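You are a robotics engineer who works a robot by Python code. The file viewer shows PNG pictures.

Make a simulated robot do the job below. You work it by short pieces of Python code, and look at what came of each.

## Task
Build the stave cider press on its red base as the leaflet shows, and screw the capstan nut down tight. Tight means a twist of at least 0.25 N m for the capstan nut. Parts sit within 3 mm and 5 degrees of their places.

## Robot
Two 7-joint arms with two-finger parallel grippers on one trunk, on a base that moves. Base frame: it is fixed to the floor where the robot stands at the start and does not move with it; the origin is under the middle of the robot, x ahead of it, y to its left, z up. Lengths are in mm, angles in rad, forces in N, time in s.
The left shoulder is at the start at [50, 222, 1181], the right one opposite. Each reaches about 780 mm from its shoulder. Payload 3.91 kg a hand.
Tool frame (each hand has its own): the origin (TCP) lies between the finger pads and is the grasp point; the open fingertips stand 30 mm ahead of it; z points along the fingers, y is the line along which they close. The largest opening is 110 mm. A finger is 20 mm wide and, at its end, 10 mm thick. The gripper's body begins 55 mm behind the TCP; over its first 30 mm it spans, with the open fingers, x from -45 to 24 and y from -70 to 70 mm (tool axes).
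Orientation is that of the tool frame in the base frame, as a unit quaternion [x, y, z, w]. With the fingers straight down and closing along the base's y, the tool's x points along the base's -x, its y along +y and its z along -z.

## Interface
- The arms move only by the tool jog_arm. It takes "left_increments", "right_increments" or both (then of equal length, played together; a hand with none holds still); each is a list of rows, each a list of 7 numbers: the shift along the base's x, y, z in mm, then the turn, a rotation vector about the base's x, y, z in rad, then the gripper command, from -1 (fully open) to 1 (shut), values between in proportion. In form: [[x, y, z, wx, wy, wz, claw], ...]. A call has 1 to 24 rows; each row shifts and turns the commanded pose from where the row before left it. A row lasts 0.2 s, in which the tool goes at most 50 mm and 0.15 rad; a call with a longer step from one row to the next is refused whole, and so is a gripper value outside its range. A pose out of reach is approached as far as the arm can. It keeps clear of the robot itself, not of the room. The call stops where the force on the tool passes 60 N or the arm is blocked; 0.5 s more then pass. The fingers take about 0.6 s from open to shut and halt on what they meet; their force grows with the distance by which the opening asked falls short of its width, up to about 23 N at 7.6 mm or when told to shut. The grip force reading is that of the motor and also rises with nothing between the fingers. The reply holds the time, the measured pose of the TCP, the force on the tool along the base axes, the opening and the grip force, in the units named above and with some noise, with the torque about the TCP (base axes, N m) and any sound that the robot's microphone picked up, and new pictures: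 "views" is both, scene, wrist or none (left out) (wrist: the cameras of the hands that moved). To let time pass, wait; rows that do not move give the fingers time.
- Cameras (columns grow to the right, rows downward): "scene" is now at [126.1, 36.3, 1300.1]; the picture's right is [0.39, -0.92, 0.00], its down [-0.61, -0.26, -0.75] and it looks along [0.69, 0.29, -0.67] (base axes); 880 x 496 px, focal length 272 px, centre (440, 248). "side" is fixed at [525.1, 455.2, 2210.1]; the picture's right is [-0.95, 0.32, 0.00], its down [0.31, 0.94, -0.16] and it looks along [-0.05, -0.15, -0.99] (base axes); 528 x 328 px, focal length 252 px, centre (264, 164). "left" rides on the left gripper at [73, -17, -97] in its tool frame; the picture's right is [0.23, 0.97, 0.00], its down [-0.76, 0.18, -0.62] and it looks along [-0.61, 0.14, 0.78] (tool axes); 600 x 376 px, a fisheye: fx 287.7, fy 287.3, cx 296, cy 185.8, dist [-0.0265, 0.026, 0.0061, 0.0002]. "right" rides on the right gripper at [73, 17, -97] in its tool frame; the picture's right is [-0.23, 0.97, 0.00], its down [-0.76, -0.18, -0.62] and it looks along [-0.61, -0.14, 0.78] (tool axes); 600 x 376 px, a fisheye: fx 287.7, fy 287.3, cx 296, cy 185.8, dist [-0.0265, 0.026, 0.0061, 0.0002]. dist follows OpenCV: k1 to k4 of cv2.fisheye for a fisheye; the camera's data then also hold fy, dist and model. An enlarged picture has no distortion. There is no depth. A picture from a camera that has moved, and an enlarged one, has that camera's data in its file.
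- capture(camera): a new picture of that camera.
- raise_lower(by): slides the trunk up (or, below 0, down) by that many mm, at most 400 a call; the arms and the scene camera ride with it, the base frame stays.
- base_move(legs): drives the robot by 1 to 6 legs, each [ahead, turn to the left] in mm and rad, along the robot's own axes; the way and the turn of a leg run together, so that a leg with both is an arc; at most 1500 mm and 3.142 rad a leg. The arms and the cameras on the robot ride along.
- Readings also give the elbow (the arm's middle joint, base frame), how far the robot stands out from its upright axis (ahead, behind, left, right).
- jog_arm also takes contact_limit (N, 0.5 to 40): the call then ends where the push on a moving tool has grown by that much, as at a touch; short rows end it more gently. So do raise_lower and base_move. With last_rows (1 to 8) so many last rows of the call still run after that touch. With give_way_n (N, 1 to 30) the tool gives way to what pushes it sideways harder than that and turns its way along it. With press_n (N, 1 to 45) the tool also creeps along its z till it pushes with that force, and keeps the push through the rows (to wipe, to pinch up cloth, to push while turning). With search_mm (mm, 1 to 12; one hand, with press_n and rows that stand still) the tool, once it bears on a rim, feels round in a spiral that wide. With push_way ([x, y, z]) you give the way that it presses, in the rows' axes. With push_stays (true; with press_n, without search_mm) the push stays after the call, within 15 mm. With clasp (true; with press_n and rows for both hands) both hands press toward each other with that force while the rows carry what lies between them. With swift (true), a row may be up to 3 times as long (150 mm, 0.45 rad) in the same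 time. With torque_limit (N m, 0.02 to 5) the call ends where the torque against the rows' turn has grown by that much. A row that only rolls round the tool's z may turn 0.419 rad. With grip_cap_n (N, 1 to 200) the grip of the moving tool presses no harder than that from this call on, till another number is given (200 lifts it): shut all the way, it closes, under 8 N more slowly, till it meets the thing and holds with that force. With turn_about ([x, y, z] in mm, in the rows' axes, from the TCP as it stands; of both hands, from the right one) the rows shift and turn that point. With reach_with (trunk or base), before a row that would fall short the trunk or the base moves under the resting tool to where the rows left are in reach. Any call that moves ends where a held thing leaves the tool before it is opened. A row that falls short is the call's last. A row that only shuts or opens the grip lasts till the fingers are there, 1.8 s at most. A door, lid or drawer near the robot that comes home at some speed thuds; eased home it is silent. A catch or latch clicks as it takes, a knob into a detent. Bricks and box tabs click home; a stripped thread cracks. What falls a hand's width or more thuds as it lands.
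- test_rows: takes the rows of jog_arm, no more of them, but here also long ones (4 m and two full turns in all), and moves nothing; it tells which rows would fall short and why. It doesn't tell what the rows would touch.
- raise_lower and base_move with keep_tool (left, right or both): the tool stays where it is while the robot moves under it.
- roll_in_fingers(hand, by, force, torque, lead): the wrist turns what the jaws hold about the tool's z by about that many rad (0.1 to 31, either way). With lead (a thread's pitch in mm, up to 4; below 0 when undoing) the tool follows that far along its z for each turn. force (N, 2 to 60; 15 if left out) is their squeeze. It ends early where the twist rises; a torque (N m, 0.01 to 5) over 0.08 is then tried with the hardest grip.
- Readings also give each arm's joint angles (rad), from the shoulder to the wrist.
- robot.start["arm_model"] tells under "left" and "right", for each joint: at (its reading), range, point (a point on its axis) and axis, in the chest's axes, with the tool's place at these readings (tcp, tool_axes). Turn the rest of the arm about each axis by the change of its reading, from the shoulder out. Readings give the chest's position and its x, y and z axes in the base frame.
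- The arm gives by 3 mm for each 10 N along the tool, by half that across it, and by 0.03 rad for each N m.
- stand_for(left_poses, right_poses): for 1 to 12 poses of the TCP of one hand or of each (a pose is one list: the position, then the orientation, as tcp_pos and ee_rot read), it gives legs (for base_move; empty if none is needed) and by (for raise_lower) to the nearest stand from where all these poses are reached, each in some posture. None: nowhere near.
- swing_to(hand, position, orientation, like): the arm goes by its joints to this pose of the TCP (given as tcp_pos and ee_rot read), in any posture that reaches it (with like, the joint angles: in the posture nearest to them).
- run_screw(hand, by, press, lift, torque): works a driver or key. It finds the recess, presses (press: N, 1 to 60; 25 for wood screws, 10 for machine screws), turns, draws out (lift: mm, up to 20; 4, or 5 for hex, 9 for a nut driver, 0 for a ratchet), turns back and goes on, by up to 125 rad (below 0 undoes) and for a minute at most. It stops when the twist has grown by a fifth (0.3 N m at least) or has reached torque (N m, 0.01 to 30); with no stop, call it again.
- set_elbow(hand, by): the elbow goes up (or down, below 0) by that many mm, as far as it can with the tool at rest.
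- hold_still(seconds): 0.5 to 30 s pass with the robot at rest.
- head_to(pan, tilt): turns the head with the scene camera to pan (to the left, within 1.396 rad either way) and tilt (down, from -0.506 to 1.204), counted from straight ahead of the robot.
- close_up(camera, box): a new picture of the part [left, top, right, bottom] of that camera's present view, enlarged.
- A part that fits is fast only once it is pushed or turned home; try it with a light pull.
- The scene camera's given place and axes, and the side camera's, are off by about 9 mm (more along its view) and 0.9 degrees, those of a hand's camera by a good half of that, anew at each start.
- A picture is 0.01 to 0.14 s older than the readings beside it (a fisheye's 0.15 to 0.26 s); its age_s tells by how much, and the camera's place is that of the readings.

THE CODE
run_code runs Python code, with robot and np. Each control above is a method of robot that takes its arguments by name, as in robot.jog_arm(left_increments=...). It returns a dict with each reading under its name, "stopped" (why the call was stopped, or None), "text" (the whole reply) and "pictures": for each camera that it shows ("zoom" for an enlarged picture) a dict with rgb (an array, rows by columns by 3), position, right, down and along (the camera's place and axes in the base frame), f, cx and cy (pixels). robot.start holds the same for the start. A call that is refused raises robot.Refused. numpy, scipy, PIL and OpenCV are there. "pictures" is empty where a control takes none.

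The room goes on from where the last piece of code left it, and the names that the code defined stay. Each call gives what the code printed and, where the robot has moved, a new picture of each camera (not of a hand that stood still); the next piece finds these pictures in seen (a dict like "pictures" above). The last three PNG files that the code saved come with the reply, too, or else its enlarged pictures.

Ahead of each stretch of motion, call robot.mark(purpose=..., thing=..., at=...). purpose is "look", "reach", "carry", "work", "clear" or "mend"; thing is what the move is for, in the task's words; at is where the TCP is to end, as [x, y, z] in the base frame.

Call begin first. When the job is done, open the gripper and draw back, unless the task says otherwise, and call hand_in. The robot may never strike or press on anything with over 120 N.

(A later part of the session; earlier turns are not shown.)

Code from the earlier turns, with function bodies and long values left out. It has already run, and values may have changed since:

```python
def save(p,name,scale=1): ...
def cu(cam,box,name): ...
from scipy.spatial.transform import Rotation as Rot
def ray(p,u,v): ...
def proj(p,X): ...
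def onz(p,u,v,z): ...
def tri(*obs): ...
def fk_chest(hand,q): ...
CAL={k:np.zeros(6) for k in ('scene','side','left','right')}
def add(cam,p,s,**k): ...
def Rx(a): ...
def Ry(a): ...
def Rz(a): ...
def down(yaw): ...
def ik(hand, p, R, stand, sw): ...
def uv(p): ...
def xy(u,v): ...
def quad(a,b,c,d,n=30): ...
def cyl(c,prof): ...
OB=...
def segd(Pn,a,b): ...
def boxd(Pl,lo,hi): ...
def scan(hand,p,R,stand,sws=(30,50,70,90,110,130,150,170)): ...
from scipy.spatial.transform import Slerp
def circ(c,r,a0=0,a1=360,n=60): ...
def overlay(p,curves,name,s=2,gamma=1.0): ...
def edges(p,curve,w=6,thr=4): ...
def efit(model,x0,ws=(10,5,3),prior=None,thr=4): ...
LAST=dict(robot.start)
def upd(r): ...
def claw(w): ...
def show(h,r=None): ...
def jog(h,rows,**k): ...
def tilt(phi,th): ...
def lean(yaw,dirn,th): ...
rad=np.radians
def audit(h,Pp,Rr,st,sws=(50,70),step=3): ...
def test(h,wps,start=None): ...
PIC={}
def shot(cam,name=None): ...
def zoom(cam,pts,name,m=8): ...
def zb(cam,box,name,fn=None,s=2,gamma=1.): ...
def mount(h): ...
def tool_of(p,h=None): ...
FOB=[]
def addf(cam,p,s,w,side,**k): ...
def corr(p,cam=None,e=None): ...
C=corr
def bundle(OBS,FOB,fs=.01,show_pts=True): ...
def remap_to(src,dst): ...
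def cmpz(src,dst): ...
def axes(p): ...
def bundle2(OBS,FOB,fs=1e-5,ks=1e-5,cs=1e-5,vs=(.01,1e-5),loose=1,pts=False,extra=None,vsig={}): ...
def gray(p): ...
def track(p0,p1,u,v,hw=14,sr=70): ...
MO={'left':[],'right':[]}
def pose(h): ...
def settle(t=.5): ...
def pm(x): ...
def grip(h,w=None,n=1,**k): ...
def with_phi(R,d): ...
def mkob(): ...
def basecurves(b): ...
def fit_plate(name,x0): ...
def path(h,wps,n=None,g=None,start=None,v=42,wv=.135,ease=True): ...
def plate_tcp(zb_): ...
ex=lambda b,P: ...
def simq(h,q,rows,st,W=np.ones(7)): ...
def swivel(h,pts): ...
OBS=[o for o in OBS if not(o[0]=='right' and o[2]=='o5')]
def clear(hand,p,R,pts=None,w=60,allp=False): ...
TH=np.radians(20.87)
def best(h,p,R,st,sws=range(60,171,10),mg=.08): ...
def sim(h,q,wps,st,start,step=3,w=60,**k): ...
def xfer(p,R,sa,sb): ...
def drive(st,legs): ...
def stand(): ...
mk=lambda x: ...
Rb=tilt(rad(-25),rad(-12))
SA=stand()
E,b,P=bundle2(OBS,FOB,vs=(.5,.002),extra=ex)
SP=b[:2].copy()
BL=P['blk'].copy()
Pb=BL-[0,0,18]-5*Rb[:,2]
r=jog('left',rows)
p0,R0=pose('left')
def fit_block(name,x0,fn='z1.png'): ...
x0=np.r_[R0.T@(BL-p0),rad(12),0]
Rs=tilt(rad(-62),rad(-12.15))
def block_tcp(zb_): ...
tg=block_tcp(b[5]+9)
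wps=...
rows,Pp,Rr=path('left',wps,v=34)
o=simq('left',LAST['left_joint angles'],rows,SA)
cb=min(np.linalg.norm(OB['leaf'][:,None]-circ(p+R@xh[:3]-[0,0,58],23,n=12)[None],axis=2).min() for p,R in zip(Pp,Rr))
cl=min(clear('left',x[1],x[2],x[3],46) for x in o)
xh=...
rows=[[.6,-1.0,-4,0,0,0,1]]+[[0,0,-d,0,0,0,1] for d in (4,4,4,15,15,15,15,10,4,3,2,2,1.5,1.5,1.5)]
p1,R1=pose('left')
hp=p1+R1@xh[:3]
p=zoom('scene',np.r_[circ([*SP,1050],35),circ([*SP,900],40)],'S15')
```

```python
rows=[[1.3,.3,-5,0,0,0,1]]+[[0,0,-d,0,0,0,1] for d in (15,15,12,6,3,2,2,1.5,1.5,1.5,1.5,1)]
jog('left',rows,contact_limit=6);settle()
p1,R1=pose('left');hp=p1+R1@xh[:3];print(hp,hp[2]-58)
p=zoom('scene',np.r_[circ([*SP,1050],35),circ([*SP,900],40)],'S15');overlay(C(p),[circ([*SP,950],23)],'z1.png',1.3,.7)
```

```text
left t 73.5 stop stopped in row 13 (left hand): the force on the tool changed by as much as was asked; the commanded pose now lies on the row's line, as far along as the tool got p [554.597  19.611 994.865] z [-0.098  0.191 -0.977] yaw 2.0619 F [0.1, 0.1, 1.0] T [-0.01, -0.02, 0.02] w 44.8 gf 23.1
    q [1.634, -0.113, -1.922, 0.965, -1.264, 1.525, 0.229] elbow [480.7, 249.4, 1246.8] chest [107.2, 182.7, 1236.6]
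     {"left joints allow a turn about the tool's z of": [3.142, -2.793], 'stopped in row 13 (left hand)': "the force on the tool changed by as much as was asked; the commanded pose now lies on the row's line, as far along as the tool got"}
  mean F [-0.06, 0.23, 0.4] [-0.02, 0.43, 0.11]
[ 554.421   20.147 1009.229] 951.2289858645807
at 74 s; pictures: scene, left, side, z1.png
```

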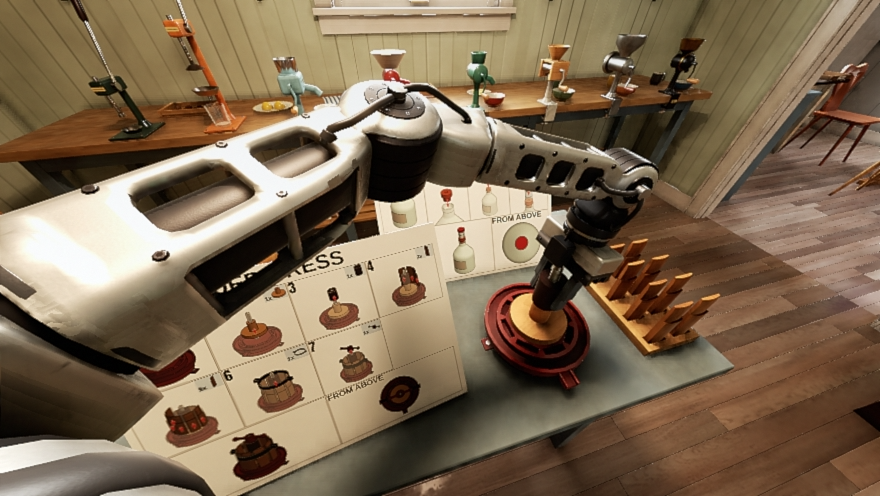

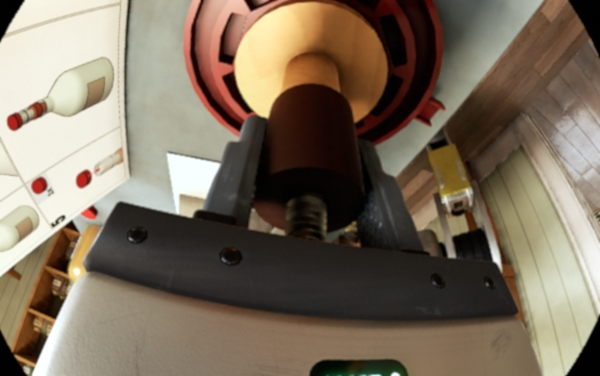

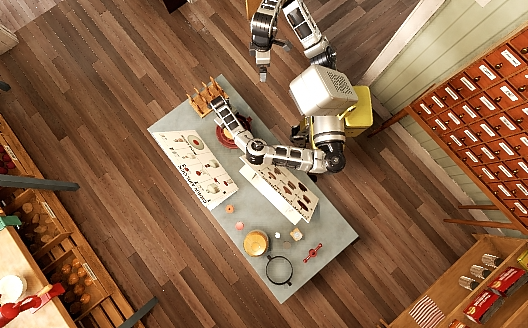

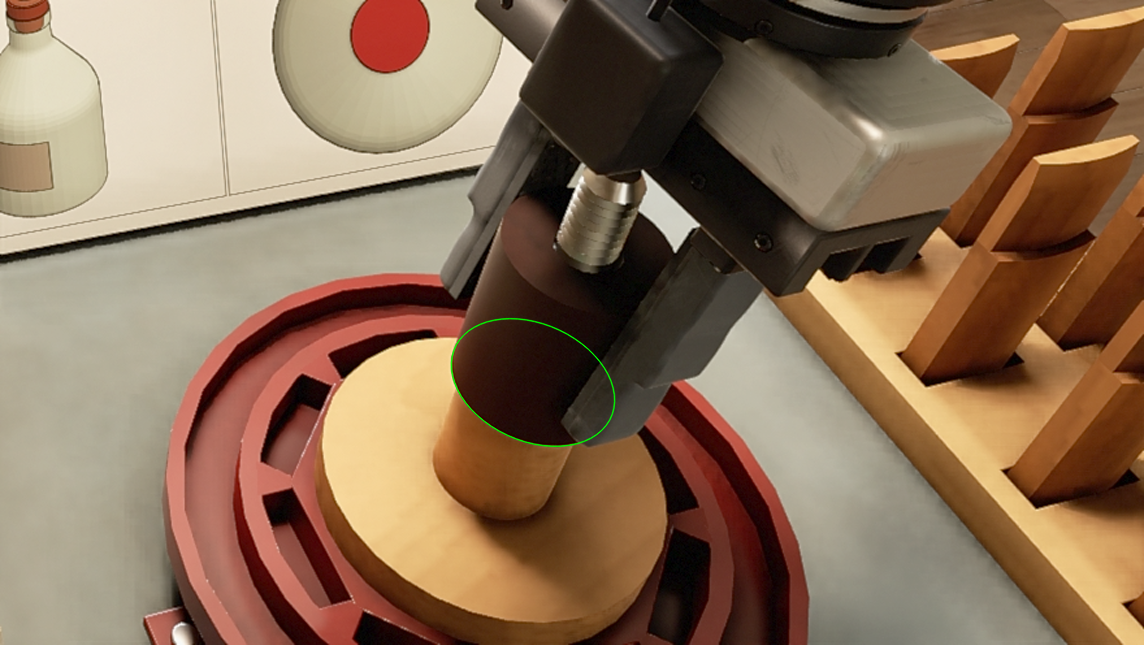

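```python
def seg(a,b_,n=12,m=.12):
    s=np.linspace(m,1-m,n)[:,None];return np.array(a,float)*(1-s)+np.array(b_,float)*s
def slot_curves(B,k,sp):
    a,w,re,rm=sp;R=Rz(B[3]-k*np.pi/4);o=np.array(B[:3])
    L=[seg([a,-w/2,0],[a,w/2,0]),seg([a,-w/2,0],[re,-w/2,0],6,.2),seg([a,w/2,0],[re,w/2,0],6,.2),seg([re,-w/2,0],[rm,-w/6,0],6),seg([rm,-w/6,0],[rm,w/6,0],6),seg([rm,w/6,0],[re,w/2,0],6)]
    return [o+c@R.T for c in L]
p=C(PIC['L0_base'])
m=lambda x:[(p,c) for k in (0,1,2,3,4,7) for c in slot_curves([x[0],x[1],b[2],x[2]],k,x[3:])]
xs=efit(m,[*SP,b[3],54.8,41,66,68.5],ws=(8,4,2.5));SLOT=xs[3:]
overlay(p,[c for _,c in m(xs)]+[c-[0,0,14] for k in (0,1,2) for c in slot_curves([xs[0],xs[1],b[2],xs[2]],k,SLOT)[:3]],'z1.png',2)
# stave measures from the left view, relative to its top back corners
p7=C(PIC['L7_rack']);pr=C(PIC['R0_rack']);ps=C(PIC['S11'])
def loc(X,n='s30'):
    o=(P[n+'L']+P[n+'R'])/2;return (Rz(TH+np.pi).T@(X-o)).round(1)
for n in ('s00','s01','s10','s11','s20','s21','s30','s31'):
    d=P[n+'L']-P[n+'R'];o=(P[n+'L']+P[n+'R'])/2;print(n,uv(o).round(1),o[2].round(1),np.linalg.norm(d).round(1),np.degrees(np.arctan2(d[1],d[0])).round(1))
for nm,a,c,d in (('ledge outer L',(567,903),(613,367),(1053,548)),('ledge inner L',(563,892),(620,378),(1036,538)),('top front L',(686,817),(631,495),(1099,453)),('slot FL',(412,996),(602,205),(944,667)),('slot BL',(389,956),(638,253),(904,626))):
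    X,e=tri((p7,a[0]/2,a[1]/2),(pr,c[0]/2,c[1]/2),(ps,d[0]/1.6,d[1]/1.6));print(nm,loc(X,'s00'),e)
overlay(C(PIC['L9_rack']),[np.array([P['s%d%dL'%(i,j)],P['s%d%dR'%(i,j)]]) for i in range(4) for j in range(2)],'z2.png',2)
overlay(C(PIC['R11_rack']),[np.array([P['s%d%dL'%(i,j)],P['s%d%dR'%(i,j)]]) for i in range(4) for j in range(2)],'z3.png',2)
```

```text
fit n 252 med 0.24 x [554.976  20.275   3.504  55.388  40.8    66.498  69.019]
s00 [117.3  84.9] 963.2 38.5 110.1
s01 [57.3 84.9] 963.2 38.8 110.2
s10 [117.3 137.1] 963.3 38.7 110.2
s11 [ 57.2 137. ] 963.2 39.1 110.4
s20 [117.1 189. ] 963.2 38.7 110.6
s21 [ 57.1 188.9] 963.2 38.9 110.4
s30 [117.  240.7] 963.3 38.5 110.1
s31 [ 57.  240.9] 963.2 39.0 110.3
ledge outer L [  9.2 -20.2 -38.2] [1.1, 0.3, 1.3]
ledge inner L [  5.4 -20.  -38.9] [0.1, 0.1, 0.2]
top front L [  2.2 -19.7  -0.3] [0.5, 0.5, 0.5]
slot FL [  13.   -21.8 -101.9] [0.2, 0.2, 0.4]
slot BL [  -2.3  -22.3 -101.8] [0.6, 0.5, 0.5]
at 74 s; pictures: z1.png, z2.png, z3.png
```

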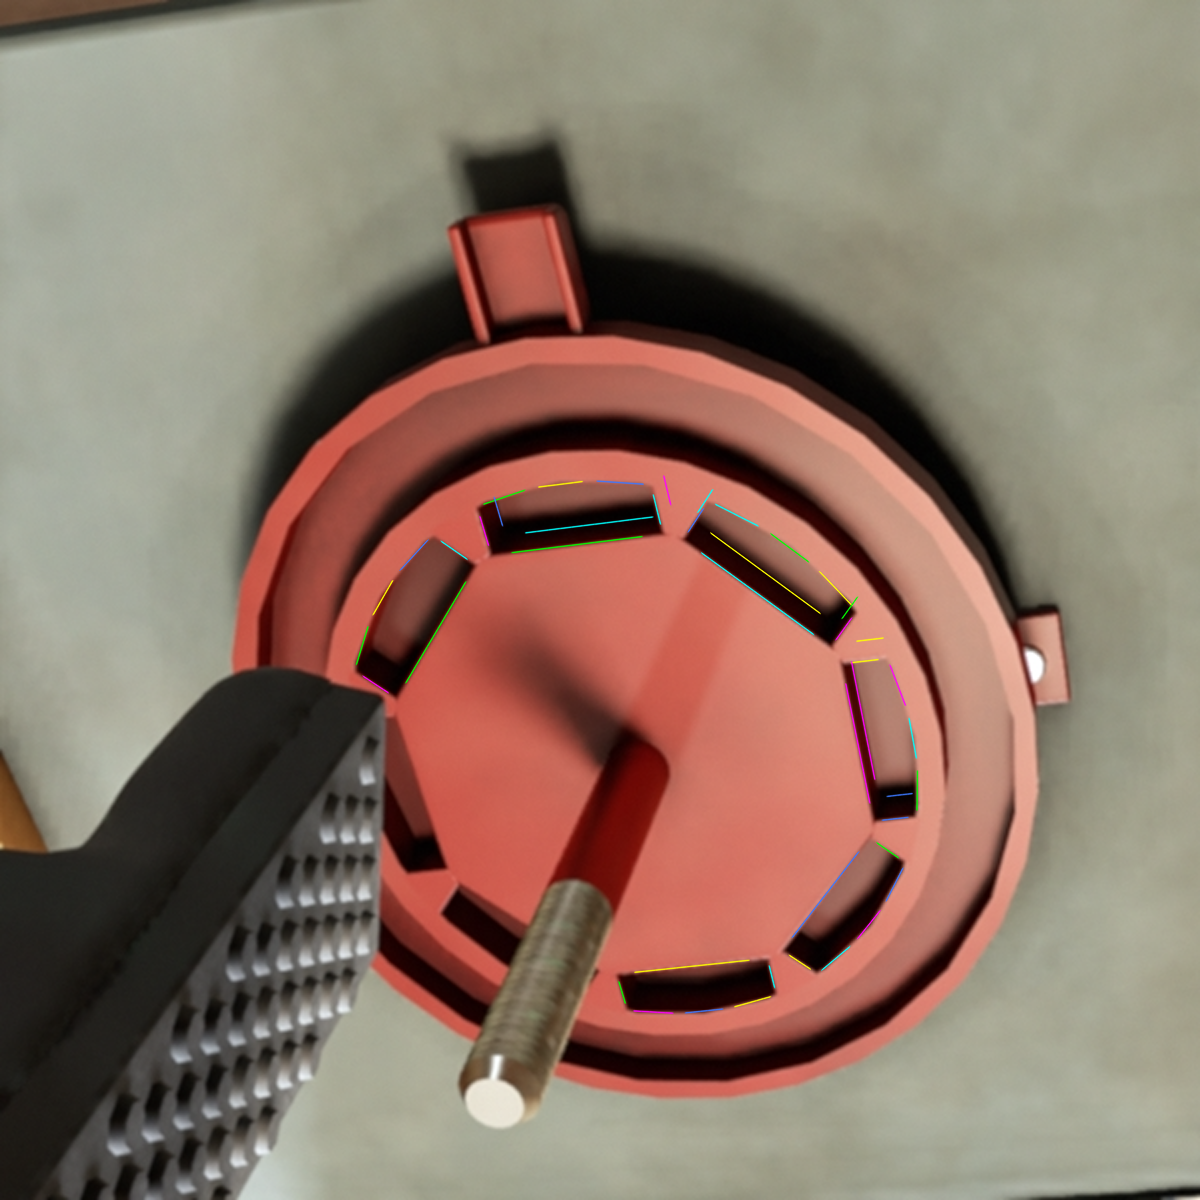

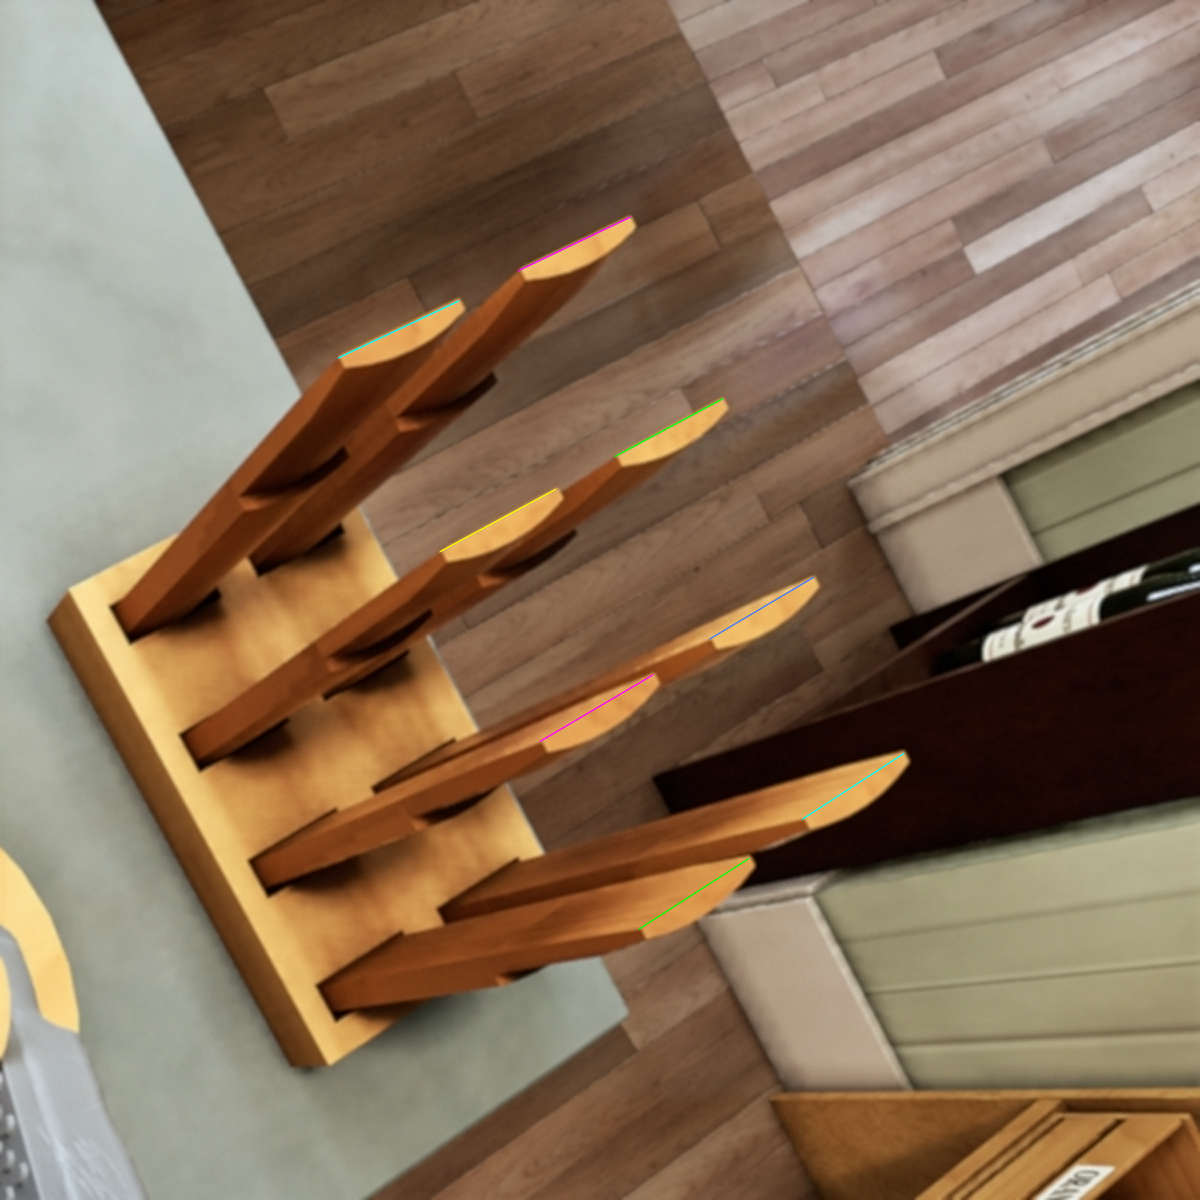

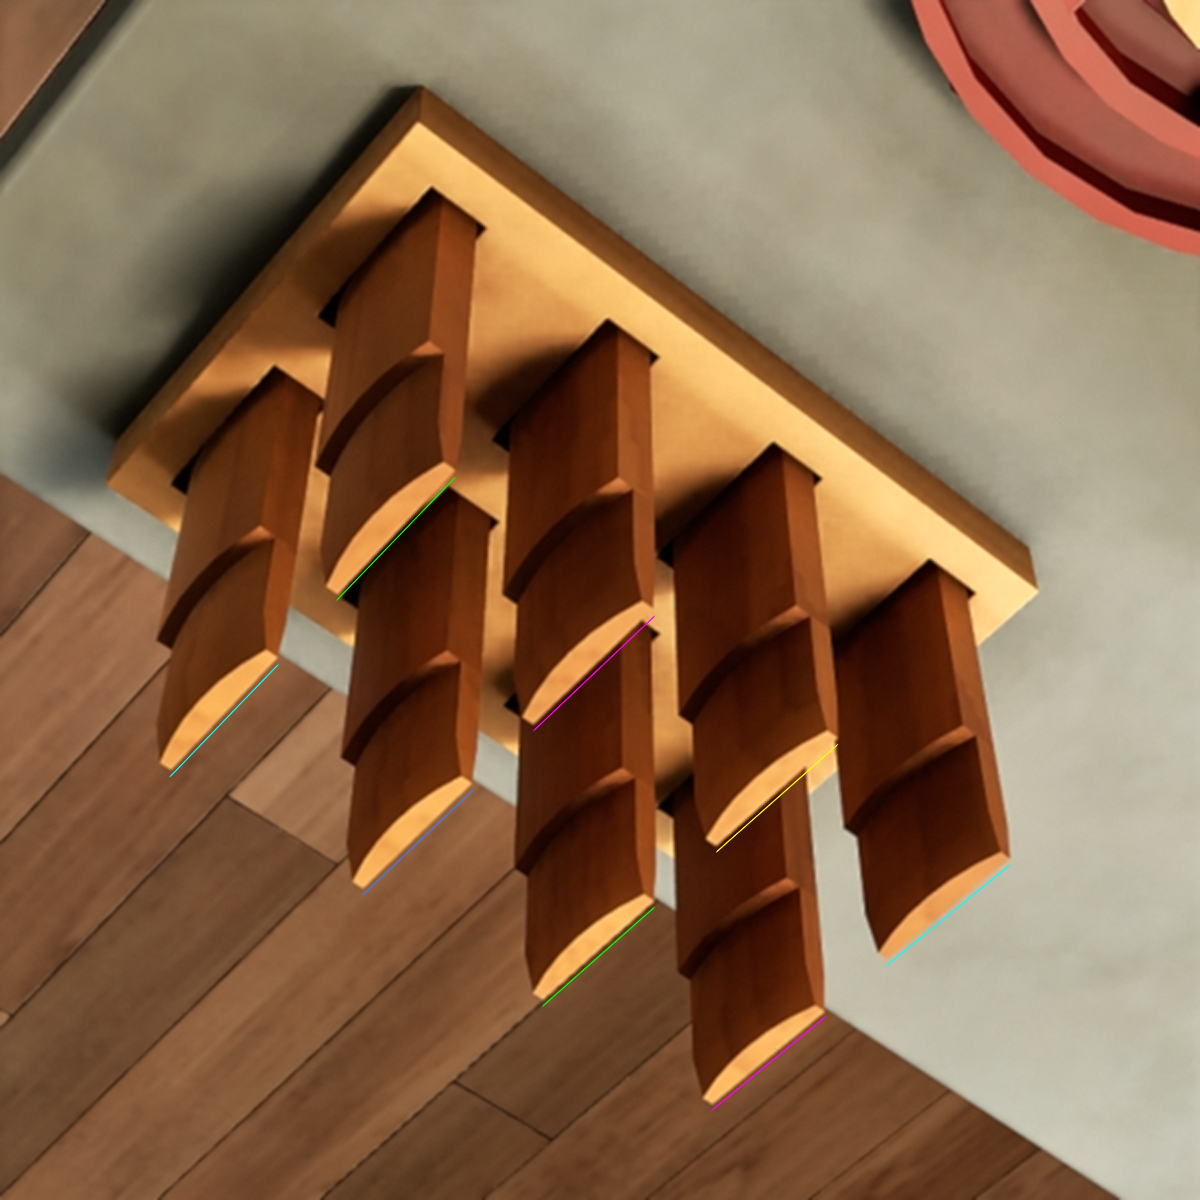

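```python
BY=b[3];ZB=887.6;SL=118.;RG=60.7
RACKN=TH+np.pi
def stave_top(n):
    o=(P[n+'L']+P[n+'R'])/2;return o+4.3*np.array([np.cos(RACKN),np.sin(RACKN),0])
def camdir(a): return down(a+np.pi)
def pol(a,r,z): return np.array([SP[0]+r*np.cos(a),SP[1]+r*np.sin(a),z])
def stave_pts(top,nrm,L=118):
    g=np.array([[x,y,-z] for x in(-4.5,7) for y in(-19.5,0,19.5) for z in np.linspace(0,L,13)]);return g@Rz(nrm).T+top
JOBS=[('s30','A',3),('s31','A',4),('s20','B',5),('s00','A',2),('s01','A',1),('s10','A',0),('s11','A',7),('s21','A',6)]
def plan(i,hover=4):
    n,cfg,k=JOBS[i];c0=RACKN-np.pi/2 if cfg=='A' else RACKN-1.5*np.pi
    da=BY-RACKN-k*np.pi/4+(2*np.pi if k>4 else 0);a=BY-k*np.pi/4;t=stave_top(n)+[0,0,1];zt=ZB+SL+1
    w=[(t+[0,0,32],0)];u,v=uv(t)
    if k==3: w+=[(np.r_[xy(u+45,v+8),1036],.12),(pol(TH-.25,92,1045),.7),(pol(a-.1,72,zt+26),1)]
    if k==4: w+=[(np.r_[xy(u+55,v+12),1036],.1),(pol(TH-.7,115,1045),.7),(pol(a-.06,74,zt+26),1)]
    if k==5: w+=[(np.r_[xy(u+40,v+3),1034],.1),(pol(a-.15,115,1040),.7),(pol(a,76,zt+26),1)]
    if k==2: w+=[(np.r_[xy(u+45,v-8),1036],0),(pol(BY,92,1045),.2),(pol(a+.6,86,1042),.75),(pol(a+.06,70,zt+26),1)]
    if k==1: w+=[(np.r_[xy(u+55,v-8),1036],0),(pol(BY+.1,90,1045),.5),(pol(a+.06,73,zt+26),1)]
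    if k==0: w+=[(np.r_[xy(u+45,v-8),1036],0),(pol(a+.7,105,1042),.5),(pol(a+.06,74,zt+26),1)]
    if k==7: w+=[(np.r_[xy(u+55,v-8),1036],.1),(pol(a+.15,120,1040),.8),(pol(a,76,zt+26),1)]
    if k==6: w+=[(np.r_[xy(u+55,v-8),1036],.25),(pol(a,120,1040),.9),(pol(a,80,zt+28),1)]
    w+=[(pol(a,RG,zt+16),1),(pol(a,RG,zt+hover),1)]
    return dict(n=n,k=k,c0=c0,da=da,a=a,t=t,wps=[(p,camdir(c0+f*da)) for p,f in w],off=RACKN-c0)
CORE=np.r_[cyl(SP,[(888,52),(903,52)]),cyl(SP,[(903,23),(1009,23)]),cyl(SP,[(1009,8),(1038,8)]),circ([*SP,890],98),circ([*SP,888],75)]
def others(i):
    return np.concatenate([CORE]+[stave_pts(stave_top(j[0]),RACKN) for j in JOBS[i+1:]]+[stave_pts(pol(BY-j[2]*np.pi/4,RG,990),BY-j[2]*np.pi/4) for j in JOBS[:i]])
def back_wps(p0,R0,J,stop=45):
    t=J['t'];R1=camdir(J['c0']);sl=Slerp([0,1],Rot.from_matrix([R0,R1]))
    d=t[:2]-p0[:2];s=np.clip((SP-p0[:2])@d/(d@d),0,1);near=np.linalg.norm(p0[:2]+s*d-SP)<58
    zc=1090 if near else 1060
    return [(np.r_[p0[:2],1036],R0),(np.r_[p0[:2]+(.08 if near else .25)*d,zc],sl(.1 if near else .25).as_matrix()),(np.r_[p0[:2]+.6*d,zc-(5 if near else 12)],sl(.65).as_matrix()),(t+[0,0,stop+12],R1),(t+[0,0,stop],R1)]
from scipy.spatial import cKDTree
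for hd in (.4,):
    SB=(SA[0],SA[1],hd,SA[3]);s_=xfer(*pose('right'),SA,SB);print(s_[0]);q=LAST['right_joint angles']
    for i in range(8):
        J=plan(i);print('--',JOBS[i])
        w=[(J['t']+[-10,20,130],camdir(J['c0']+.2)),(J['t']+[0,0,45],camdir(J['c0']))] if i==0 else back_wps(*s_,J)
        q,s_=sim('right',q,w+[(J['t'],camdir(J['c0']))],SB,s_,step=0,w=26)
        rows,Pp,Rr=path('right',J['wps'],start=s_,n=40);tr=cKDTree(others(i))
        print('   stave clear',[int(tr.query(stave_pts(p-[0,0,1],np.arctan2(R[1,0],R[0,0])+J['off']))[0].min()) for p,R in zip(Pp[::2],Rr[::2])])
        q,s_=sim('right',q,J['wps']+[(pol(J['a'],RG,991),J['wps'][-1][1])],SB,s_,step=0,w=26);print('   ',q.round(2))
```

```text
[ 447.127  166.453 1361.116]
-- ('s30', 'A', 3)
 rows 18 min clear (105, 'leaf2', 'fing') leaf-arm 346 margin j6 0.00 err 0.0 sw 111
   stave clear [20, 21, 25, 42, 46, 57, 54, 49, 44, 37, 35, 35, 35, 32, 29, 26, 25, 24, 22, 6, 5]
 rows 23 min clear (66, 'leaf', 'back') leaf-arm 118 margin j3 0.27 err 0.0 sw 112
    [ 2.    1.03 -2.3   1.98 -1.5   1.17  1.69]
-- ('s31', 'A', 4)
 rows 23 min clear (67, 'leaf', 'back') leaf-arm 123 margin j3 0.28 err 0.0 sw 116
   stave clear [40, 40, 42, 46, 46, 46, 49, 58, 65, 58, 48, 41, 37, 36, 36, 35, 34, 31, 27, 11, 5]
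 rows 29 min clear (104, 'leaf2', 'cam') leaf-arm 153 margin j3 0.18 err 0.0 sw 114
    [ 2.06  1.07 -2.38  1.88 -1.45  1.15  2.3 ]
-- ('s20', 'B', 5)
 rows 11 min clear (126, 'leaf', 'back') leaf-arm 158 margin j3 0.05 err 0.0 sw 106
   stave clear [20, 21, 27, 45, 55, 48, 42, 38, 35, 33, 33, 32, 31, 31, 31, 30, 30, 28, 25, 8, 6]
 rows 23 min clear (125, 'leaf2', 'cam') leaf-arm 195 margin j3 0.07 err 0.0 sw 109
    [ 2.1   1.23 -2.4   1.89 -1.5   1.22 -0.17]
-- ('s00', 'A', 2)
 rows 12 min clear (140, 'leaf2', 'cam') leaf-arm 198 margin j3 0.18 err 0.0 sw 78
   stave clear [20, 21, 25, 47, 61, 40, 34, 35, 36, 36, 35, 34, 35, 34, 34, 33, 32, 29, 22, 4, 4]
 rows 20 min clear (49, 'leaf', 'body') leaf-arm 118 margin j4 0.04 err 0.0 sw 114
    [ 2.11  1.03 -2.41  2.17 -1.55  1.12  1.05]
-- ('s01', 'A', 1)
 rows 18 min clear (51, 'leaf', 'body') leaf-arm 123 margin j6 0.07 err 0.0 sw 75
   stave clear [40, 40, 40, 43, 46, 49, 51, 56, 59, 44, 36, 35, 35, 36, 31, 29, 28, 26, 19, 4, 4]
 rows 15 min clear (61, 'leaf', 'cam') leaf-arm 154 margin j3 0.00 err 0.0 sw 112
    [ 2.25  1.17 -2.57  2.32 -1.63  1.14  0.29]
-- ('s10', 'A', 0)
 rows 13 min clear (63, 'leaf', 'cam') leaf-arm 158 margin j3 0.00 err 0.0 sw 85
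   stave clear [21, 21, 21, 21, 29, 43, 59, 57, 48, 40, 35, 33, 32, 33, 32, 31, 26, 23, 11, 4, 4]
 rows 11 min clear (99, 'leaf', 'cam') leaf-arm 195 margin j3 0.00 err 0.0 sw 100
    [ 2.31  1.47 -2.57  2.34 -1.71  1.34 -0.68]
-- ('s11', 'A', 7)
 rows 13 min clear (103, 'leaf', 'cam') leaf-arm 199 margin j3 0.01 err 0.0 sw 90
   stave clear [40, 40, 40, 40, 42, 44, 49, 58, 70, 75, 66, 58, 52, 46, 39, 34, 30, 26, 12, 6, 5]
 rows 12 min clear (159, 'leaf', 'body') leaf-arm 221 margin j3 0.00 err 0.0 sw 96
    [ 2.35  1.57 -2.56  2.22 -1.7   1.41 -1.66]
-- ('s21', 'A', 6)
 rows 12 min clear (161, 'leaf', 'body') leaf-arm 224 margin j3 0.00 err 0.0 sw 112
   stave clear [158, 158, 157, 149, 134, 118, 104, 95, 87, 80, 75, 69, 64, 58, 51, 45, 38, 31, 22, 7, 5]
 rows 17 min clear (168, 'leaf', 'body') leaf-arm 221 margin j3 0.01 err 0.0 sw 103
    [ 2.28  1.42 -2.53  2.03 -1.6   1.3  -2.53]
at 74 s; pictures: none, as the robot has not moved
```

```python
import io,contextlib
for hd in (.12,.2,.28):
    SB=(SA[0],SA[1],hd,SA[3]);s_=xfer(*pose('right'),SA,SB);q=LAST['right_joint angles'];Q=[];er=0
    for i in range(8):
        J=plan(i)
        w=[(J['t']+[-10,20,130],camdir(J['c0']+.2)),(J['t']+[0,0,45],camdir(J['c0']))] if i==0 else back_wps(*s_,J)
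        w=w+[(J['t'],camdir(J['c0']))]+J['wps']+[(pol(J['a'],RG,991),J['wps'][-1][1])]
        o=simq('right',q,path('right',w,start=s_)[0],SB);q=o[-1][0];s_=w[-1];Q+=[x[0] for x in o];er=max(er,max(x[4] for x in o))
    print(hd,np.min(Q,0).round(2),np.max(Q,0).round(2),round(er,1))
p1,R1=pose('left')
wl=[(p1+[0,0,95],R1),([550,90,1175],tilt(rad(-68),rad(-5))),([545,290,1200],camdir(rad(-74)))]
q,s_=sim('left',LAST['left_joint angles'],wl,stand(),(p1,R1),step=3)
```

```text
0.12 [ 1.52  0.58 -2.18  0.57 -1.62  1.16 -2.65] [ 2.38  1.42 -1.49  2.25 -0.81  2.01  2.18] 0.0
0.2 [ 1.57  0.67 -2.24  0.75 -1.63  1.16 -2.63] [ 2.38  1.58 -1.49  2.32 -0.8   2.01  2.22] 0.0
0.28 [ 1.63  0.67 -2.31  0.88 -1.67  1.16 -2.62] [ 2.4   1.75 -1.49  2.39 -0.8   2.01  2.26] 0.0
   0 [ 556.   21. 1004.] [ 1.65 -0.11 -1.91  0.97 -1.26  1.54  0.23] sw 110 ez 1253 (100, 'leaf', 'upper') err 0.0
   3 [ 556.   21. 1096.] [ 1.81 -0.09 -1.83  0.99 -1.18  1.68  0.22] sw 110 ez 1302 (145, 'leaf', 'upper') err 0.0
   6 [ 551.  105. 1179.] [ 1.99  0.29 -1.73  1.45 -1.15  1.67  0.21] sw 107 ez 1353 (100, 'leaf', 'fing') err 0.0
   9 [ 547.  221. 1198.] [ 2.07  0.7  -1.7   1.78 -1.16  1.7   0.1 ] sw 100 ez 1349 (63, 'leaf', 'fing') err 0.0
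   12 [ 546.  291. 1200.] [ 2.1   0.93 -1.7   1.9  -1.18  1.75 -0.03] sw 94 ez 1331 (65, 'leaf', 'fing') err 0.0
 rows 13 min clear (63, 'leaf', 'fing') leaf-arm 100 margin j6 0.26 err 0.0 sw 94
at 74 s; pictures: none, as the robot has not moved
```

```python
robot.mark(purpose='clear',thing='spacer block',at=[545,290,1200])
grip('left',64)
r=jog('left',path('left',wl,v=38)[0]);assert not r['stopped']
J=plan(0)
robot.mark(purpose='reach',thing='stave',at=J['t'].round(1).tolist())
r=upd(robot.base_move(legs=[[0,.17-stand()[2]]]));show('right',r)
r=upd(robot.head_to(pan=-.62,tilt=.78));SB=stand();print(SB)
p=zoom('right',np.r_[circ([*SP,887],75),circ([*SP,1040],12)],'R16_base');overlay(C(p),basecurves(b),'z1.png',2)
w=[(J['t']+[-25,45,150],camdir(J['c0']+.25)),(J['t']+[0,0,55],camdir(J['c0']))]
rows=path('right',w,g=claw(26),v=40)[0];o=simq('right',LAST['right_joint angles'],rows,SB);cl=min(clear('right',x[1],x[2],x[3],110) for x in o);print(cl);assert cl[0]>40
jog('right',rows);settle();print(w[-1][0])
p=zoom('right',np.r_[stave_pts(stave_top('s30'),RACKN),stave_pts(stave_top('s31'),RACKN),circ(J['t']+[0,0,35],25)],'R17')
overlay(C(p),[np.array([P['s%d%dL'%(i,j)],P['s%d%dR'%(i,j)]]) for i in range(4) for j in range(2)],'z2.png',2,.8)
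```

```text
left t 74.5 stop None p [554.497  19.526 994.879] z [-0.098  0.192 -0.977] yaw 2.0617 F [-0.4, -0.1, -0.6] T [-0.01, 0.0, -0.01] w 63.8 gf 0.0
    q [1.634, -0.113, -1.922, 0.967, -1.264, 1.525, 0.229] elbow [480.7, 249.4, 1246.8] chest [107.3, 182.7, 1236.7]
     {'left_mean force': [0.08, 0.48, -0.01], 'right_mean force': [0.07, 0.07, -0.58], "left joints allow a turn about the tool's z of": [3.142, -2.793]}
left t 77.6 stop None p [ 544.739  291.076 1199.907] z [ 0.002 -0.003 -1.   ] yaw 1.8472 F [-0.3, 0.4, -0.1] T [0.0, 0.03, -0.01] w 63.8 gf 0.0
    q [2.082, 0.941, -1.679, 1.901, -1.185, 1.759, -0.033] elbow [436.6, 554.3, 1330.4] chest [107.2, 182.8, 1236.3]
     {"left joints allow a turn about the tool's z of": [2.967, -3.142]}
right t 79.6 stop None p [ 432.371   86.608 1362.683] z [-0.  0. -1.] yaw 0.163 F [0.8, -0.7, 0.7] T [-0.04, -0.02, 0.03] w 110.2 gf 0.0
    q [2.368, 0.651, -1.452, 1.707, -0.791, 2.016, -1.859] elbow [388.4, -162.7, 1414.9] chest [107.2, 182.9, 1236.3]
(107.3, 182.7, 0.16473769601412622, 1236.3)
(95, 'leaf2', 'fing')
right t 84.9 stop None p [ 700.142 -153.502 1016.299] z [ 0.001  0.003 -1.   ] yaw -1.2071 F [0.0, -0.4, 0.9] T [0.02, 0.0, 0.03] w 26.2 gf 0.0
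    q [1.784, 0.887, -2.082, 1.068, -1.278, 1.337, -1.658] elbow [424.3, -213.4, 1268.5] chest [107.3, 182.6, 1236.2]
     {"right joints allow a turn about the tool's z of": [4.712, -1.222]}
  mean F [-0.13, 0.46, 0.02] [0.39, -0.17, -0.21]
[ 700.239 -152.781 1019.327]
at 85 s; pictures: scene, right, left, side, z1.png, z2.png
```

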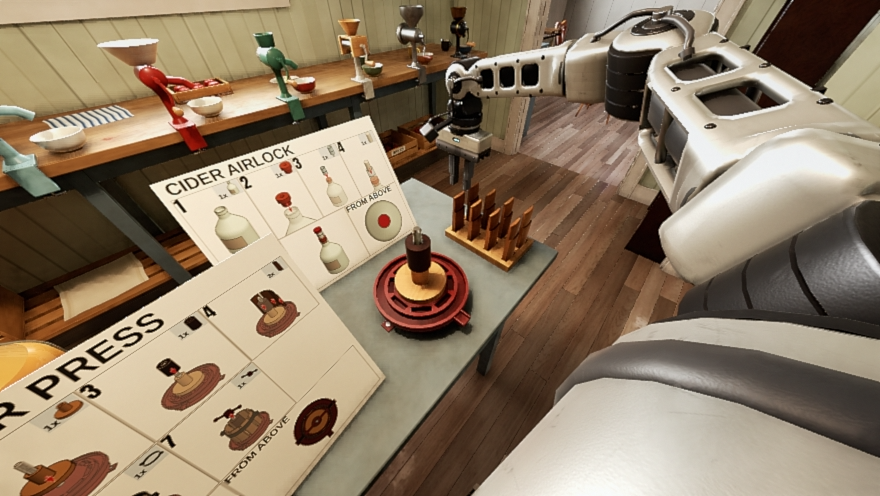

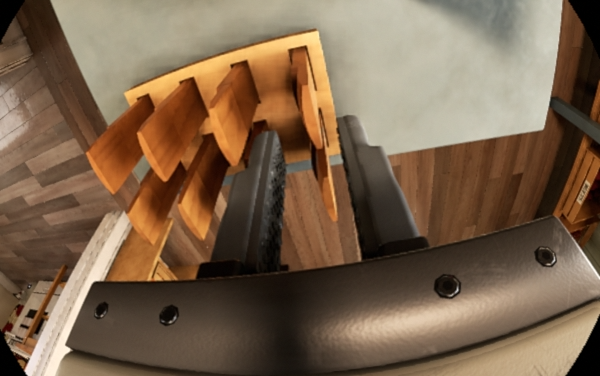

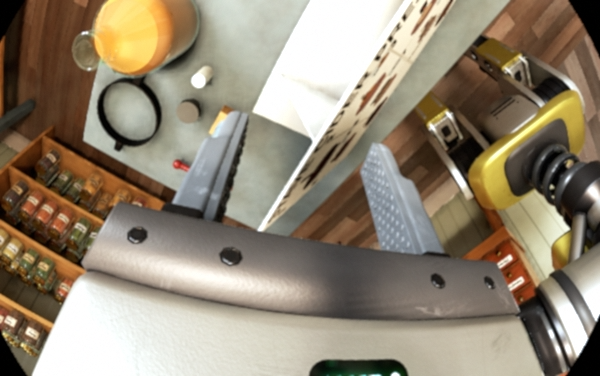

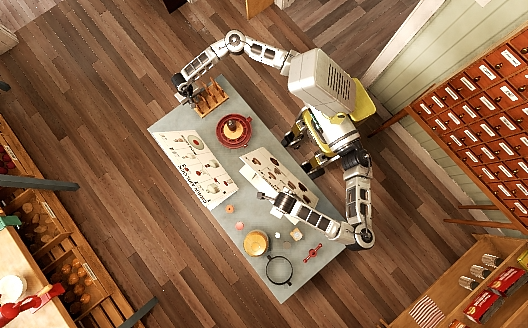

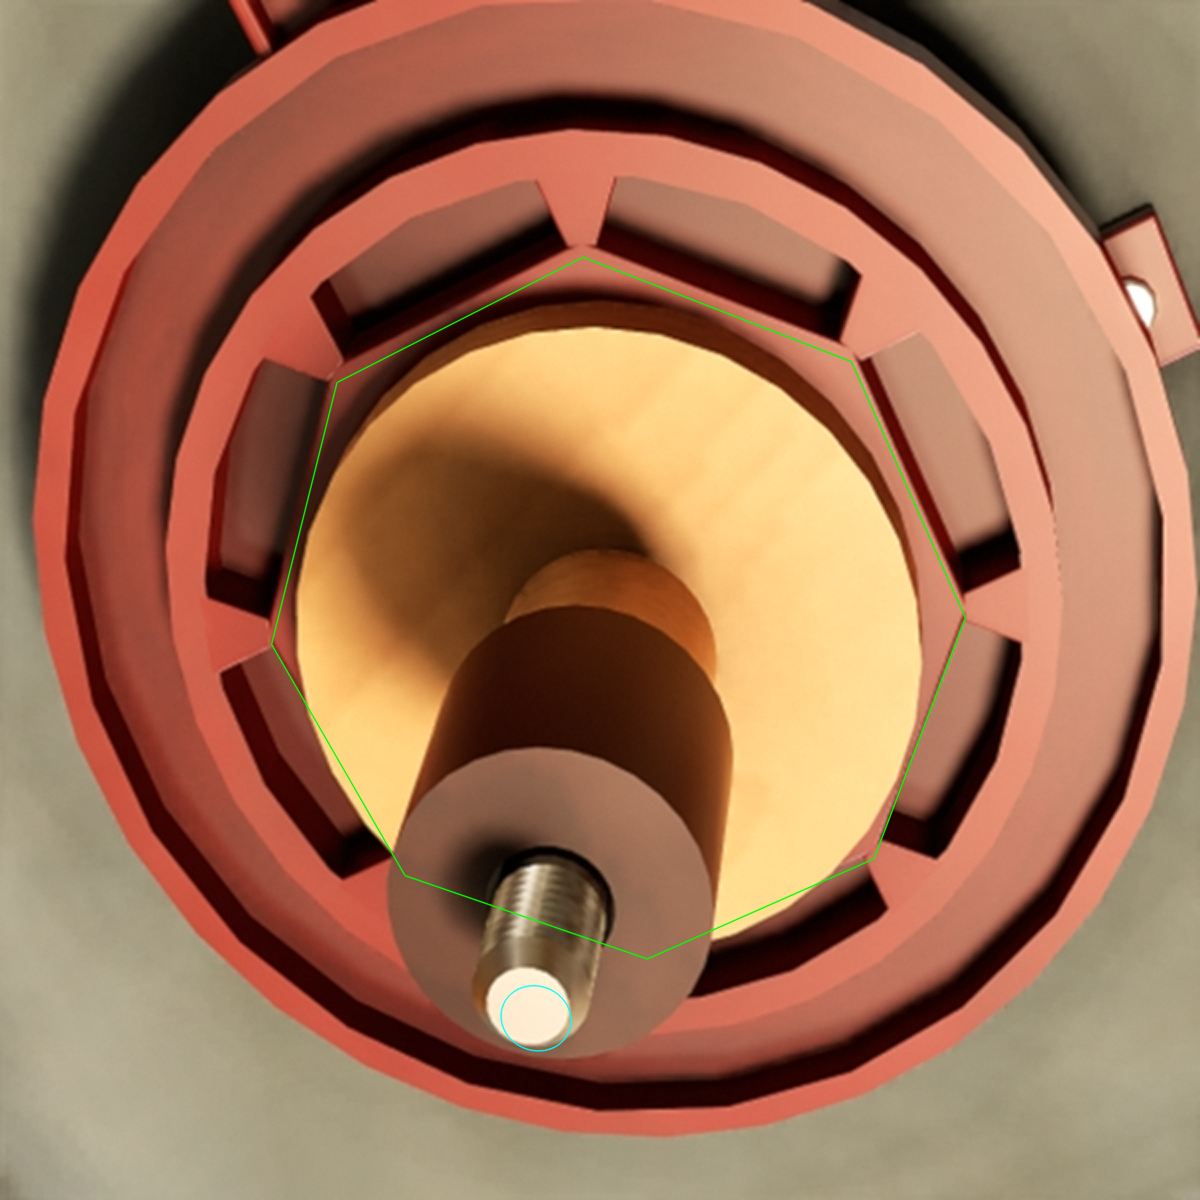

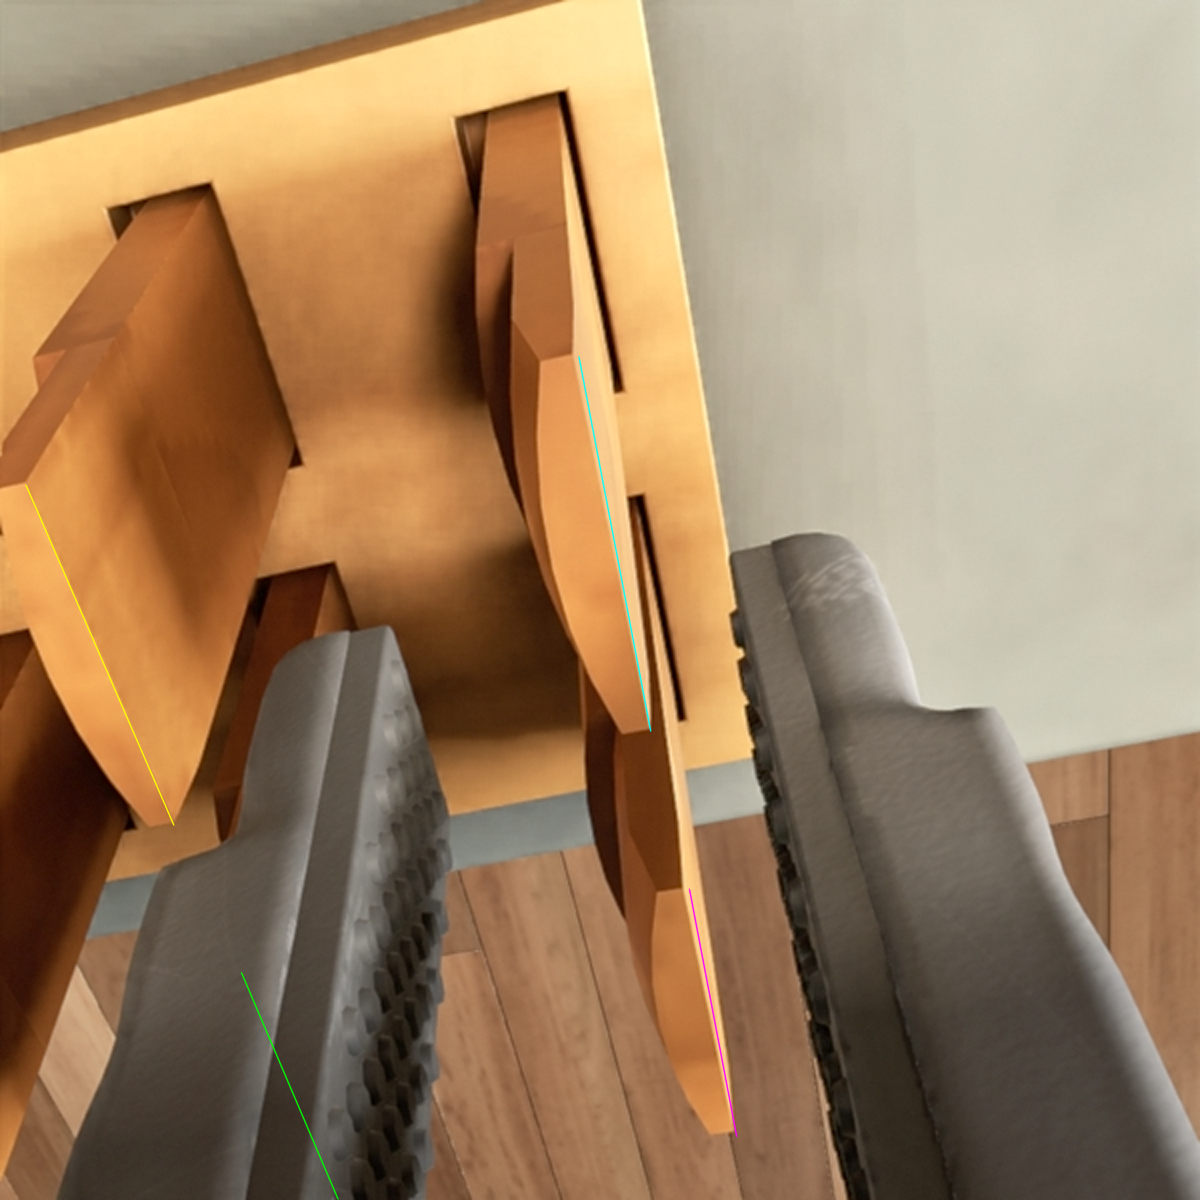

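```python
add('right',PIC['R16_base'],2,top=(528,1007),o0=(582,241),o1=(855,350),o2=(968,607),o3=(878,852),o7=(336,369),o6=(271,631))
add('right',PIC['R17'],2,s30L=(573,355),s30R=(651,730),s31L=(682,888),s31R=(734,1132),s20L=(26,483),s20R=(172,823))
addf('right',PIC['R17'],2,26.2,-1,a=(389,625),j=(349,631),b=(451,815))
addf('right',PIC['R17'],2,26.2,1,a=(729,552),j=(771,543))
add('right',PIC['R11_rack'],2,s00L=(455,470),s00R=(337,593),s01L=(278,657),s01R=(168,770),s30L=(1010,858),s30R=(887,958),s31L=(824,1011),s31R=(711,1103))
add('left',PIC['L9_rack'],2,s30L=(339,358),s30R=(459,299),s31L=(520,271),s31R=(630,216),s00L=(641,929),s00R=(750,857),s01L=(805,820),s01R=(904,752))
E,b,P=bundle2(OBS,FOB,vs=(.5,.002),extra=ex)
for n in ('s00','s01','s30','s31'):
    d=P[n+'L']-P[n+'R'];o=(P[n+'L']+P[n+'R'])/2;print(n,uv(o).round(1),o[2].round(1),np.linalg.norm(d).round(1),np.degrees(np.arctan2(d[1],d[0])).round(1))
print({h:np.mean(MO[h],0).round(2) for h in MO},{h:np.std(MO[h],0).round(2) for h in MO})
```

```text
cost 123.9 table z 840.4 ptop [218.7 699.6 904. ]
   scene [3.5 6.6 8.3] [-6.1 15.8 15.   0.   0.   0.  -0. ] +- [0.8 1.  0.8]
   side [  4.3  -4.7 -13.2] [-3.7 -1.6 -0.3 -0.   0.   0.   0. ] +- [3.1 2.8 1.2]
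   left [-6.2  1.7 -1.7] [  1.9  -0.  -12.    0.    0.   -0.    0. ] +- [0.2 0.4 0.8]
   right [-5.2 -0.1 14.2] [-0.2 -9.9 -2.2  0.   0.   0.   0. ] +- [0.3 0.5 0.8]
  V {0: ([-0.0, -0.3, 0.2], [-0.3, -1.3, 1.2]), 1: ([-0.0, 0.1, -0.2], [0.6, 0.0, 1.2]), 2: ([0.2, -0.3, -0.0], [0.8, 1.8, -0.6]), 3: ([0.3, 0.0, 0.2], [-0.0, 0.7, -0.6]), 4: ([0.4, -0.2, -0.5], [0.1, 0.3, 0.0]), 5: ([-0.3, 0.5, 0.0], [0.2, 0.2, -0.1]), 6: ([0.1, 0.1, 0.0], [-0.9, 0.4, 0.4]), 7: ([-0.1, -0.2, 0.0], [2.3, -0.3, 1.0]), 8: ([0.0, 0.2, -0.1], [-0.7, -0.1, 0.5]), 9: ([0.3, 0.0, 0.4], [-1.2, 0.2, -1.5]), 10: ([0.1, -0.0, -0.2], [-0.2, 0.3, 0.2]), 11: ([0.0, 0.1, 0.0], [-0.3, 0.6, 0.6]), 12: ([0.0, -0.1, -0.0], [-0.2, -0.1, -0.0])}
   base [ 554.11    21.417  886.474    3.504   59.409 1037.776] +- [0.32  0.291 0.854] finger [ 9.65   0.654 29.752  4.079  0.231]
   worst [('side', 's00L', 2.9), ('right', 'top', 2.8), ('left', 'o6', 2.4), ('right', 'o3', 2.4), ('right', 'o6', 2.4), ('right', 'o7', 2.3)]
s00 [117.1  84.6] 962.7 38.6 110.3
s01 [57.1 84.6] 962.7 39.2 110.5
s30 [116.8 240.6] 962.8 38.8 110.8
s31 [ 56.9 240.6] 962.7 39.2 110.9
{'left': array([-0.14,  0.31,  0.75, -0.57, -0.16,  0.75]), 'right': array([-0.65,  0.63, -0.52,  1.13, -0.85,  1.37])} {'left': array([0.8 , 0.76, 0.84, 1.51, 1.41, 0.97]), 'right': array([0.28, 0.33, 0.47, 1.17, 1.94, 1.13])}
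at 85 s; pictures: none, as the robot has not moved
```

```python
CAL.update(E);SP=b[:2].copy();BY=b[3];ZB=887.0
J=plan(0)
r=jog('right',path('right',[(J['t'],camdir(J['c0']))],n=4)[0]);assert not r['stopped']
grip('right');pg,Rg_=pose('right');print(J['t'],pg-J['t'])
robot.mark(purpose='carry',thing='stave',at=pol(J['a'],RG,990).round(1).tolist())
jog('right',[[0,0,d,0,0,0,1] for d in (1,3,6,9,9,5)]);settle()
p1,R1=pose('right')
def stave_curves(o,R,L=118,W=39.2,te=9.2):
    # o: middle of the flat face's top edge; R: x outward, y tangent, z up
    c=[[[0,s*W/2,0],[0,s*W/2,-L],[te,s*W/2,-L],[te,s*W/2,-38],[te-3.3,s*W/2,-38]] for s in(-1,1)]+[[[0,-W/2,-L],[0,W/2,-L]],[[0,-W/2,0],[0,W/2,0]]]
    return [o+np.array(x)@R.T for x in c]
o=p1-[0,0,pg[2]-962.7]-4.3*Rz(RACKN)[:,0];cv=stave_curves(o,Rz(RACKN))
p=zoom('right',np.concatenate(cv),'R18');overlay(C(p),cv,'z1.png',2,.8)
p=zoom('right',cv[2],'R18b',m=22);overlay(C(p),cv,'z2.png',1.5,.8)
p=zoom('scene',np.concatenate(cv),'S18',m=10);overlay(C(p),cv,'z3.png',1.5,.8)
```

```text
right t 86.5 stop None p [ 700.68  -151.946  965.16 ] z [ 0.     0.003 -1.   ] yaw -1.2062 F [0.5, -0.1, 0.8] T [-0.03, 0.01, -0.02] w 26.2 gf 0.1
    q [1.658, 0.859, -2.075, 1.021, -1.278, 1.234, -1.676] elbow [431.5, -204.2, 1246.1] chest [107.3, 182.7, 1236.2]
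     {"right joints allow a turn about the tool's z of": [4.712, -1.222]}
right t 87.1 stop None p [ 701.778 -152.773  965.224] z [-0.004 -0.002 -1.   ] yaw -1.2066 F [-0.4, 0.1, 0.5] T [0.0, -0.02, 0.0] w 8.0 gf 23.0
    q [1.662, 0.855, -2.077, 1.019, -1.281, 1.237, -1.672] elbow [434.9, -204.1, 1245.5] chest [107.3, 182.7, 1236.2]
     {'left_mean force': [0.3, -0.13, -0.18], 'right_mean force': [-0.12, 0.0, -0.25], "right joints allow a turn about the tool's z of": [4.712, -1.222]}
[ 700.161 -153.025  963.799] [1.617 0.252 1.425]
right t 88.6 stop None p [ 701.225 -150.795  997.789] z [-0.002 -0.002 -1.   ] yaw -1.205 F [0.1, 0.2, -0.7] T [0.02, -0.03, 0.01] w 8.0 gf 23.4
    q [1.751, 0.866, -2.108, 1.051, -1.262, 1.292, -1.663] elbow [430.7, -208.4, 1263.5] chest [107.3, 182.7, 1236.5]
     {"right joints allow a turn about the tool's z of": [4.712, -1.222]}
  mean F [-0.19, -0.08, -0.31] [-0.55, 0.22, -0.19]
at 89 s; pictures: scene, right, side, z1.png, z2.png, z3.png
```

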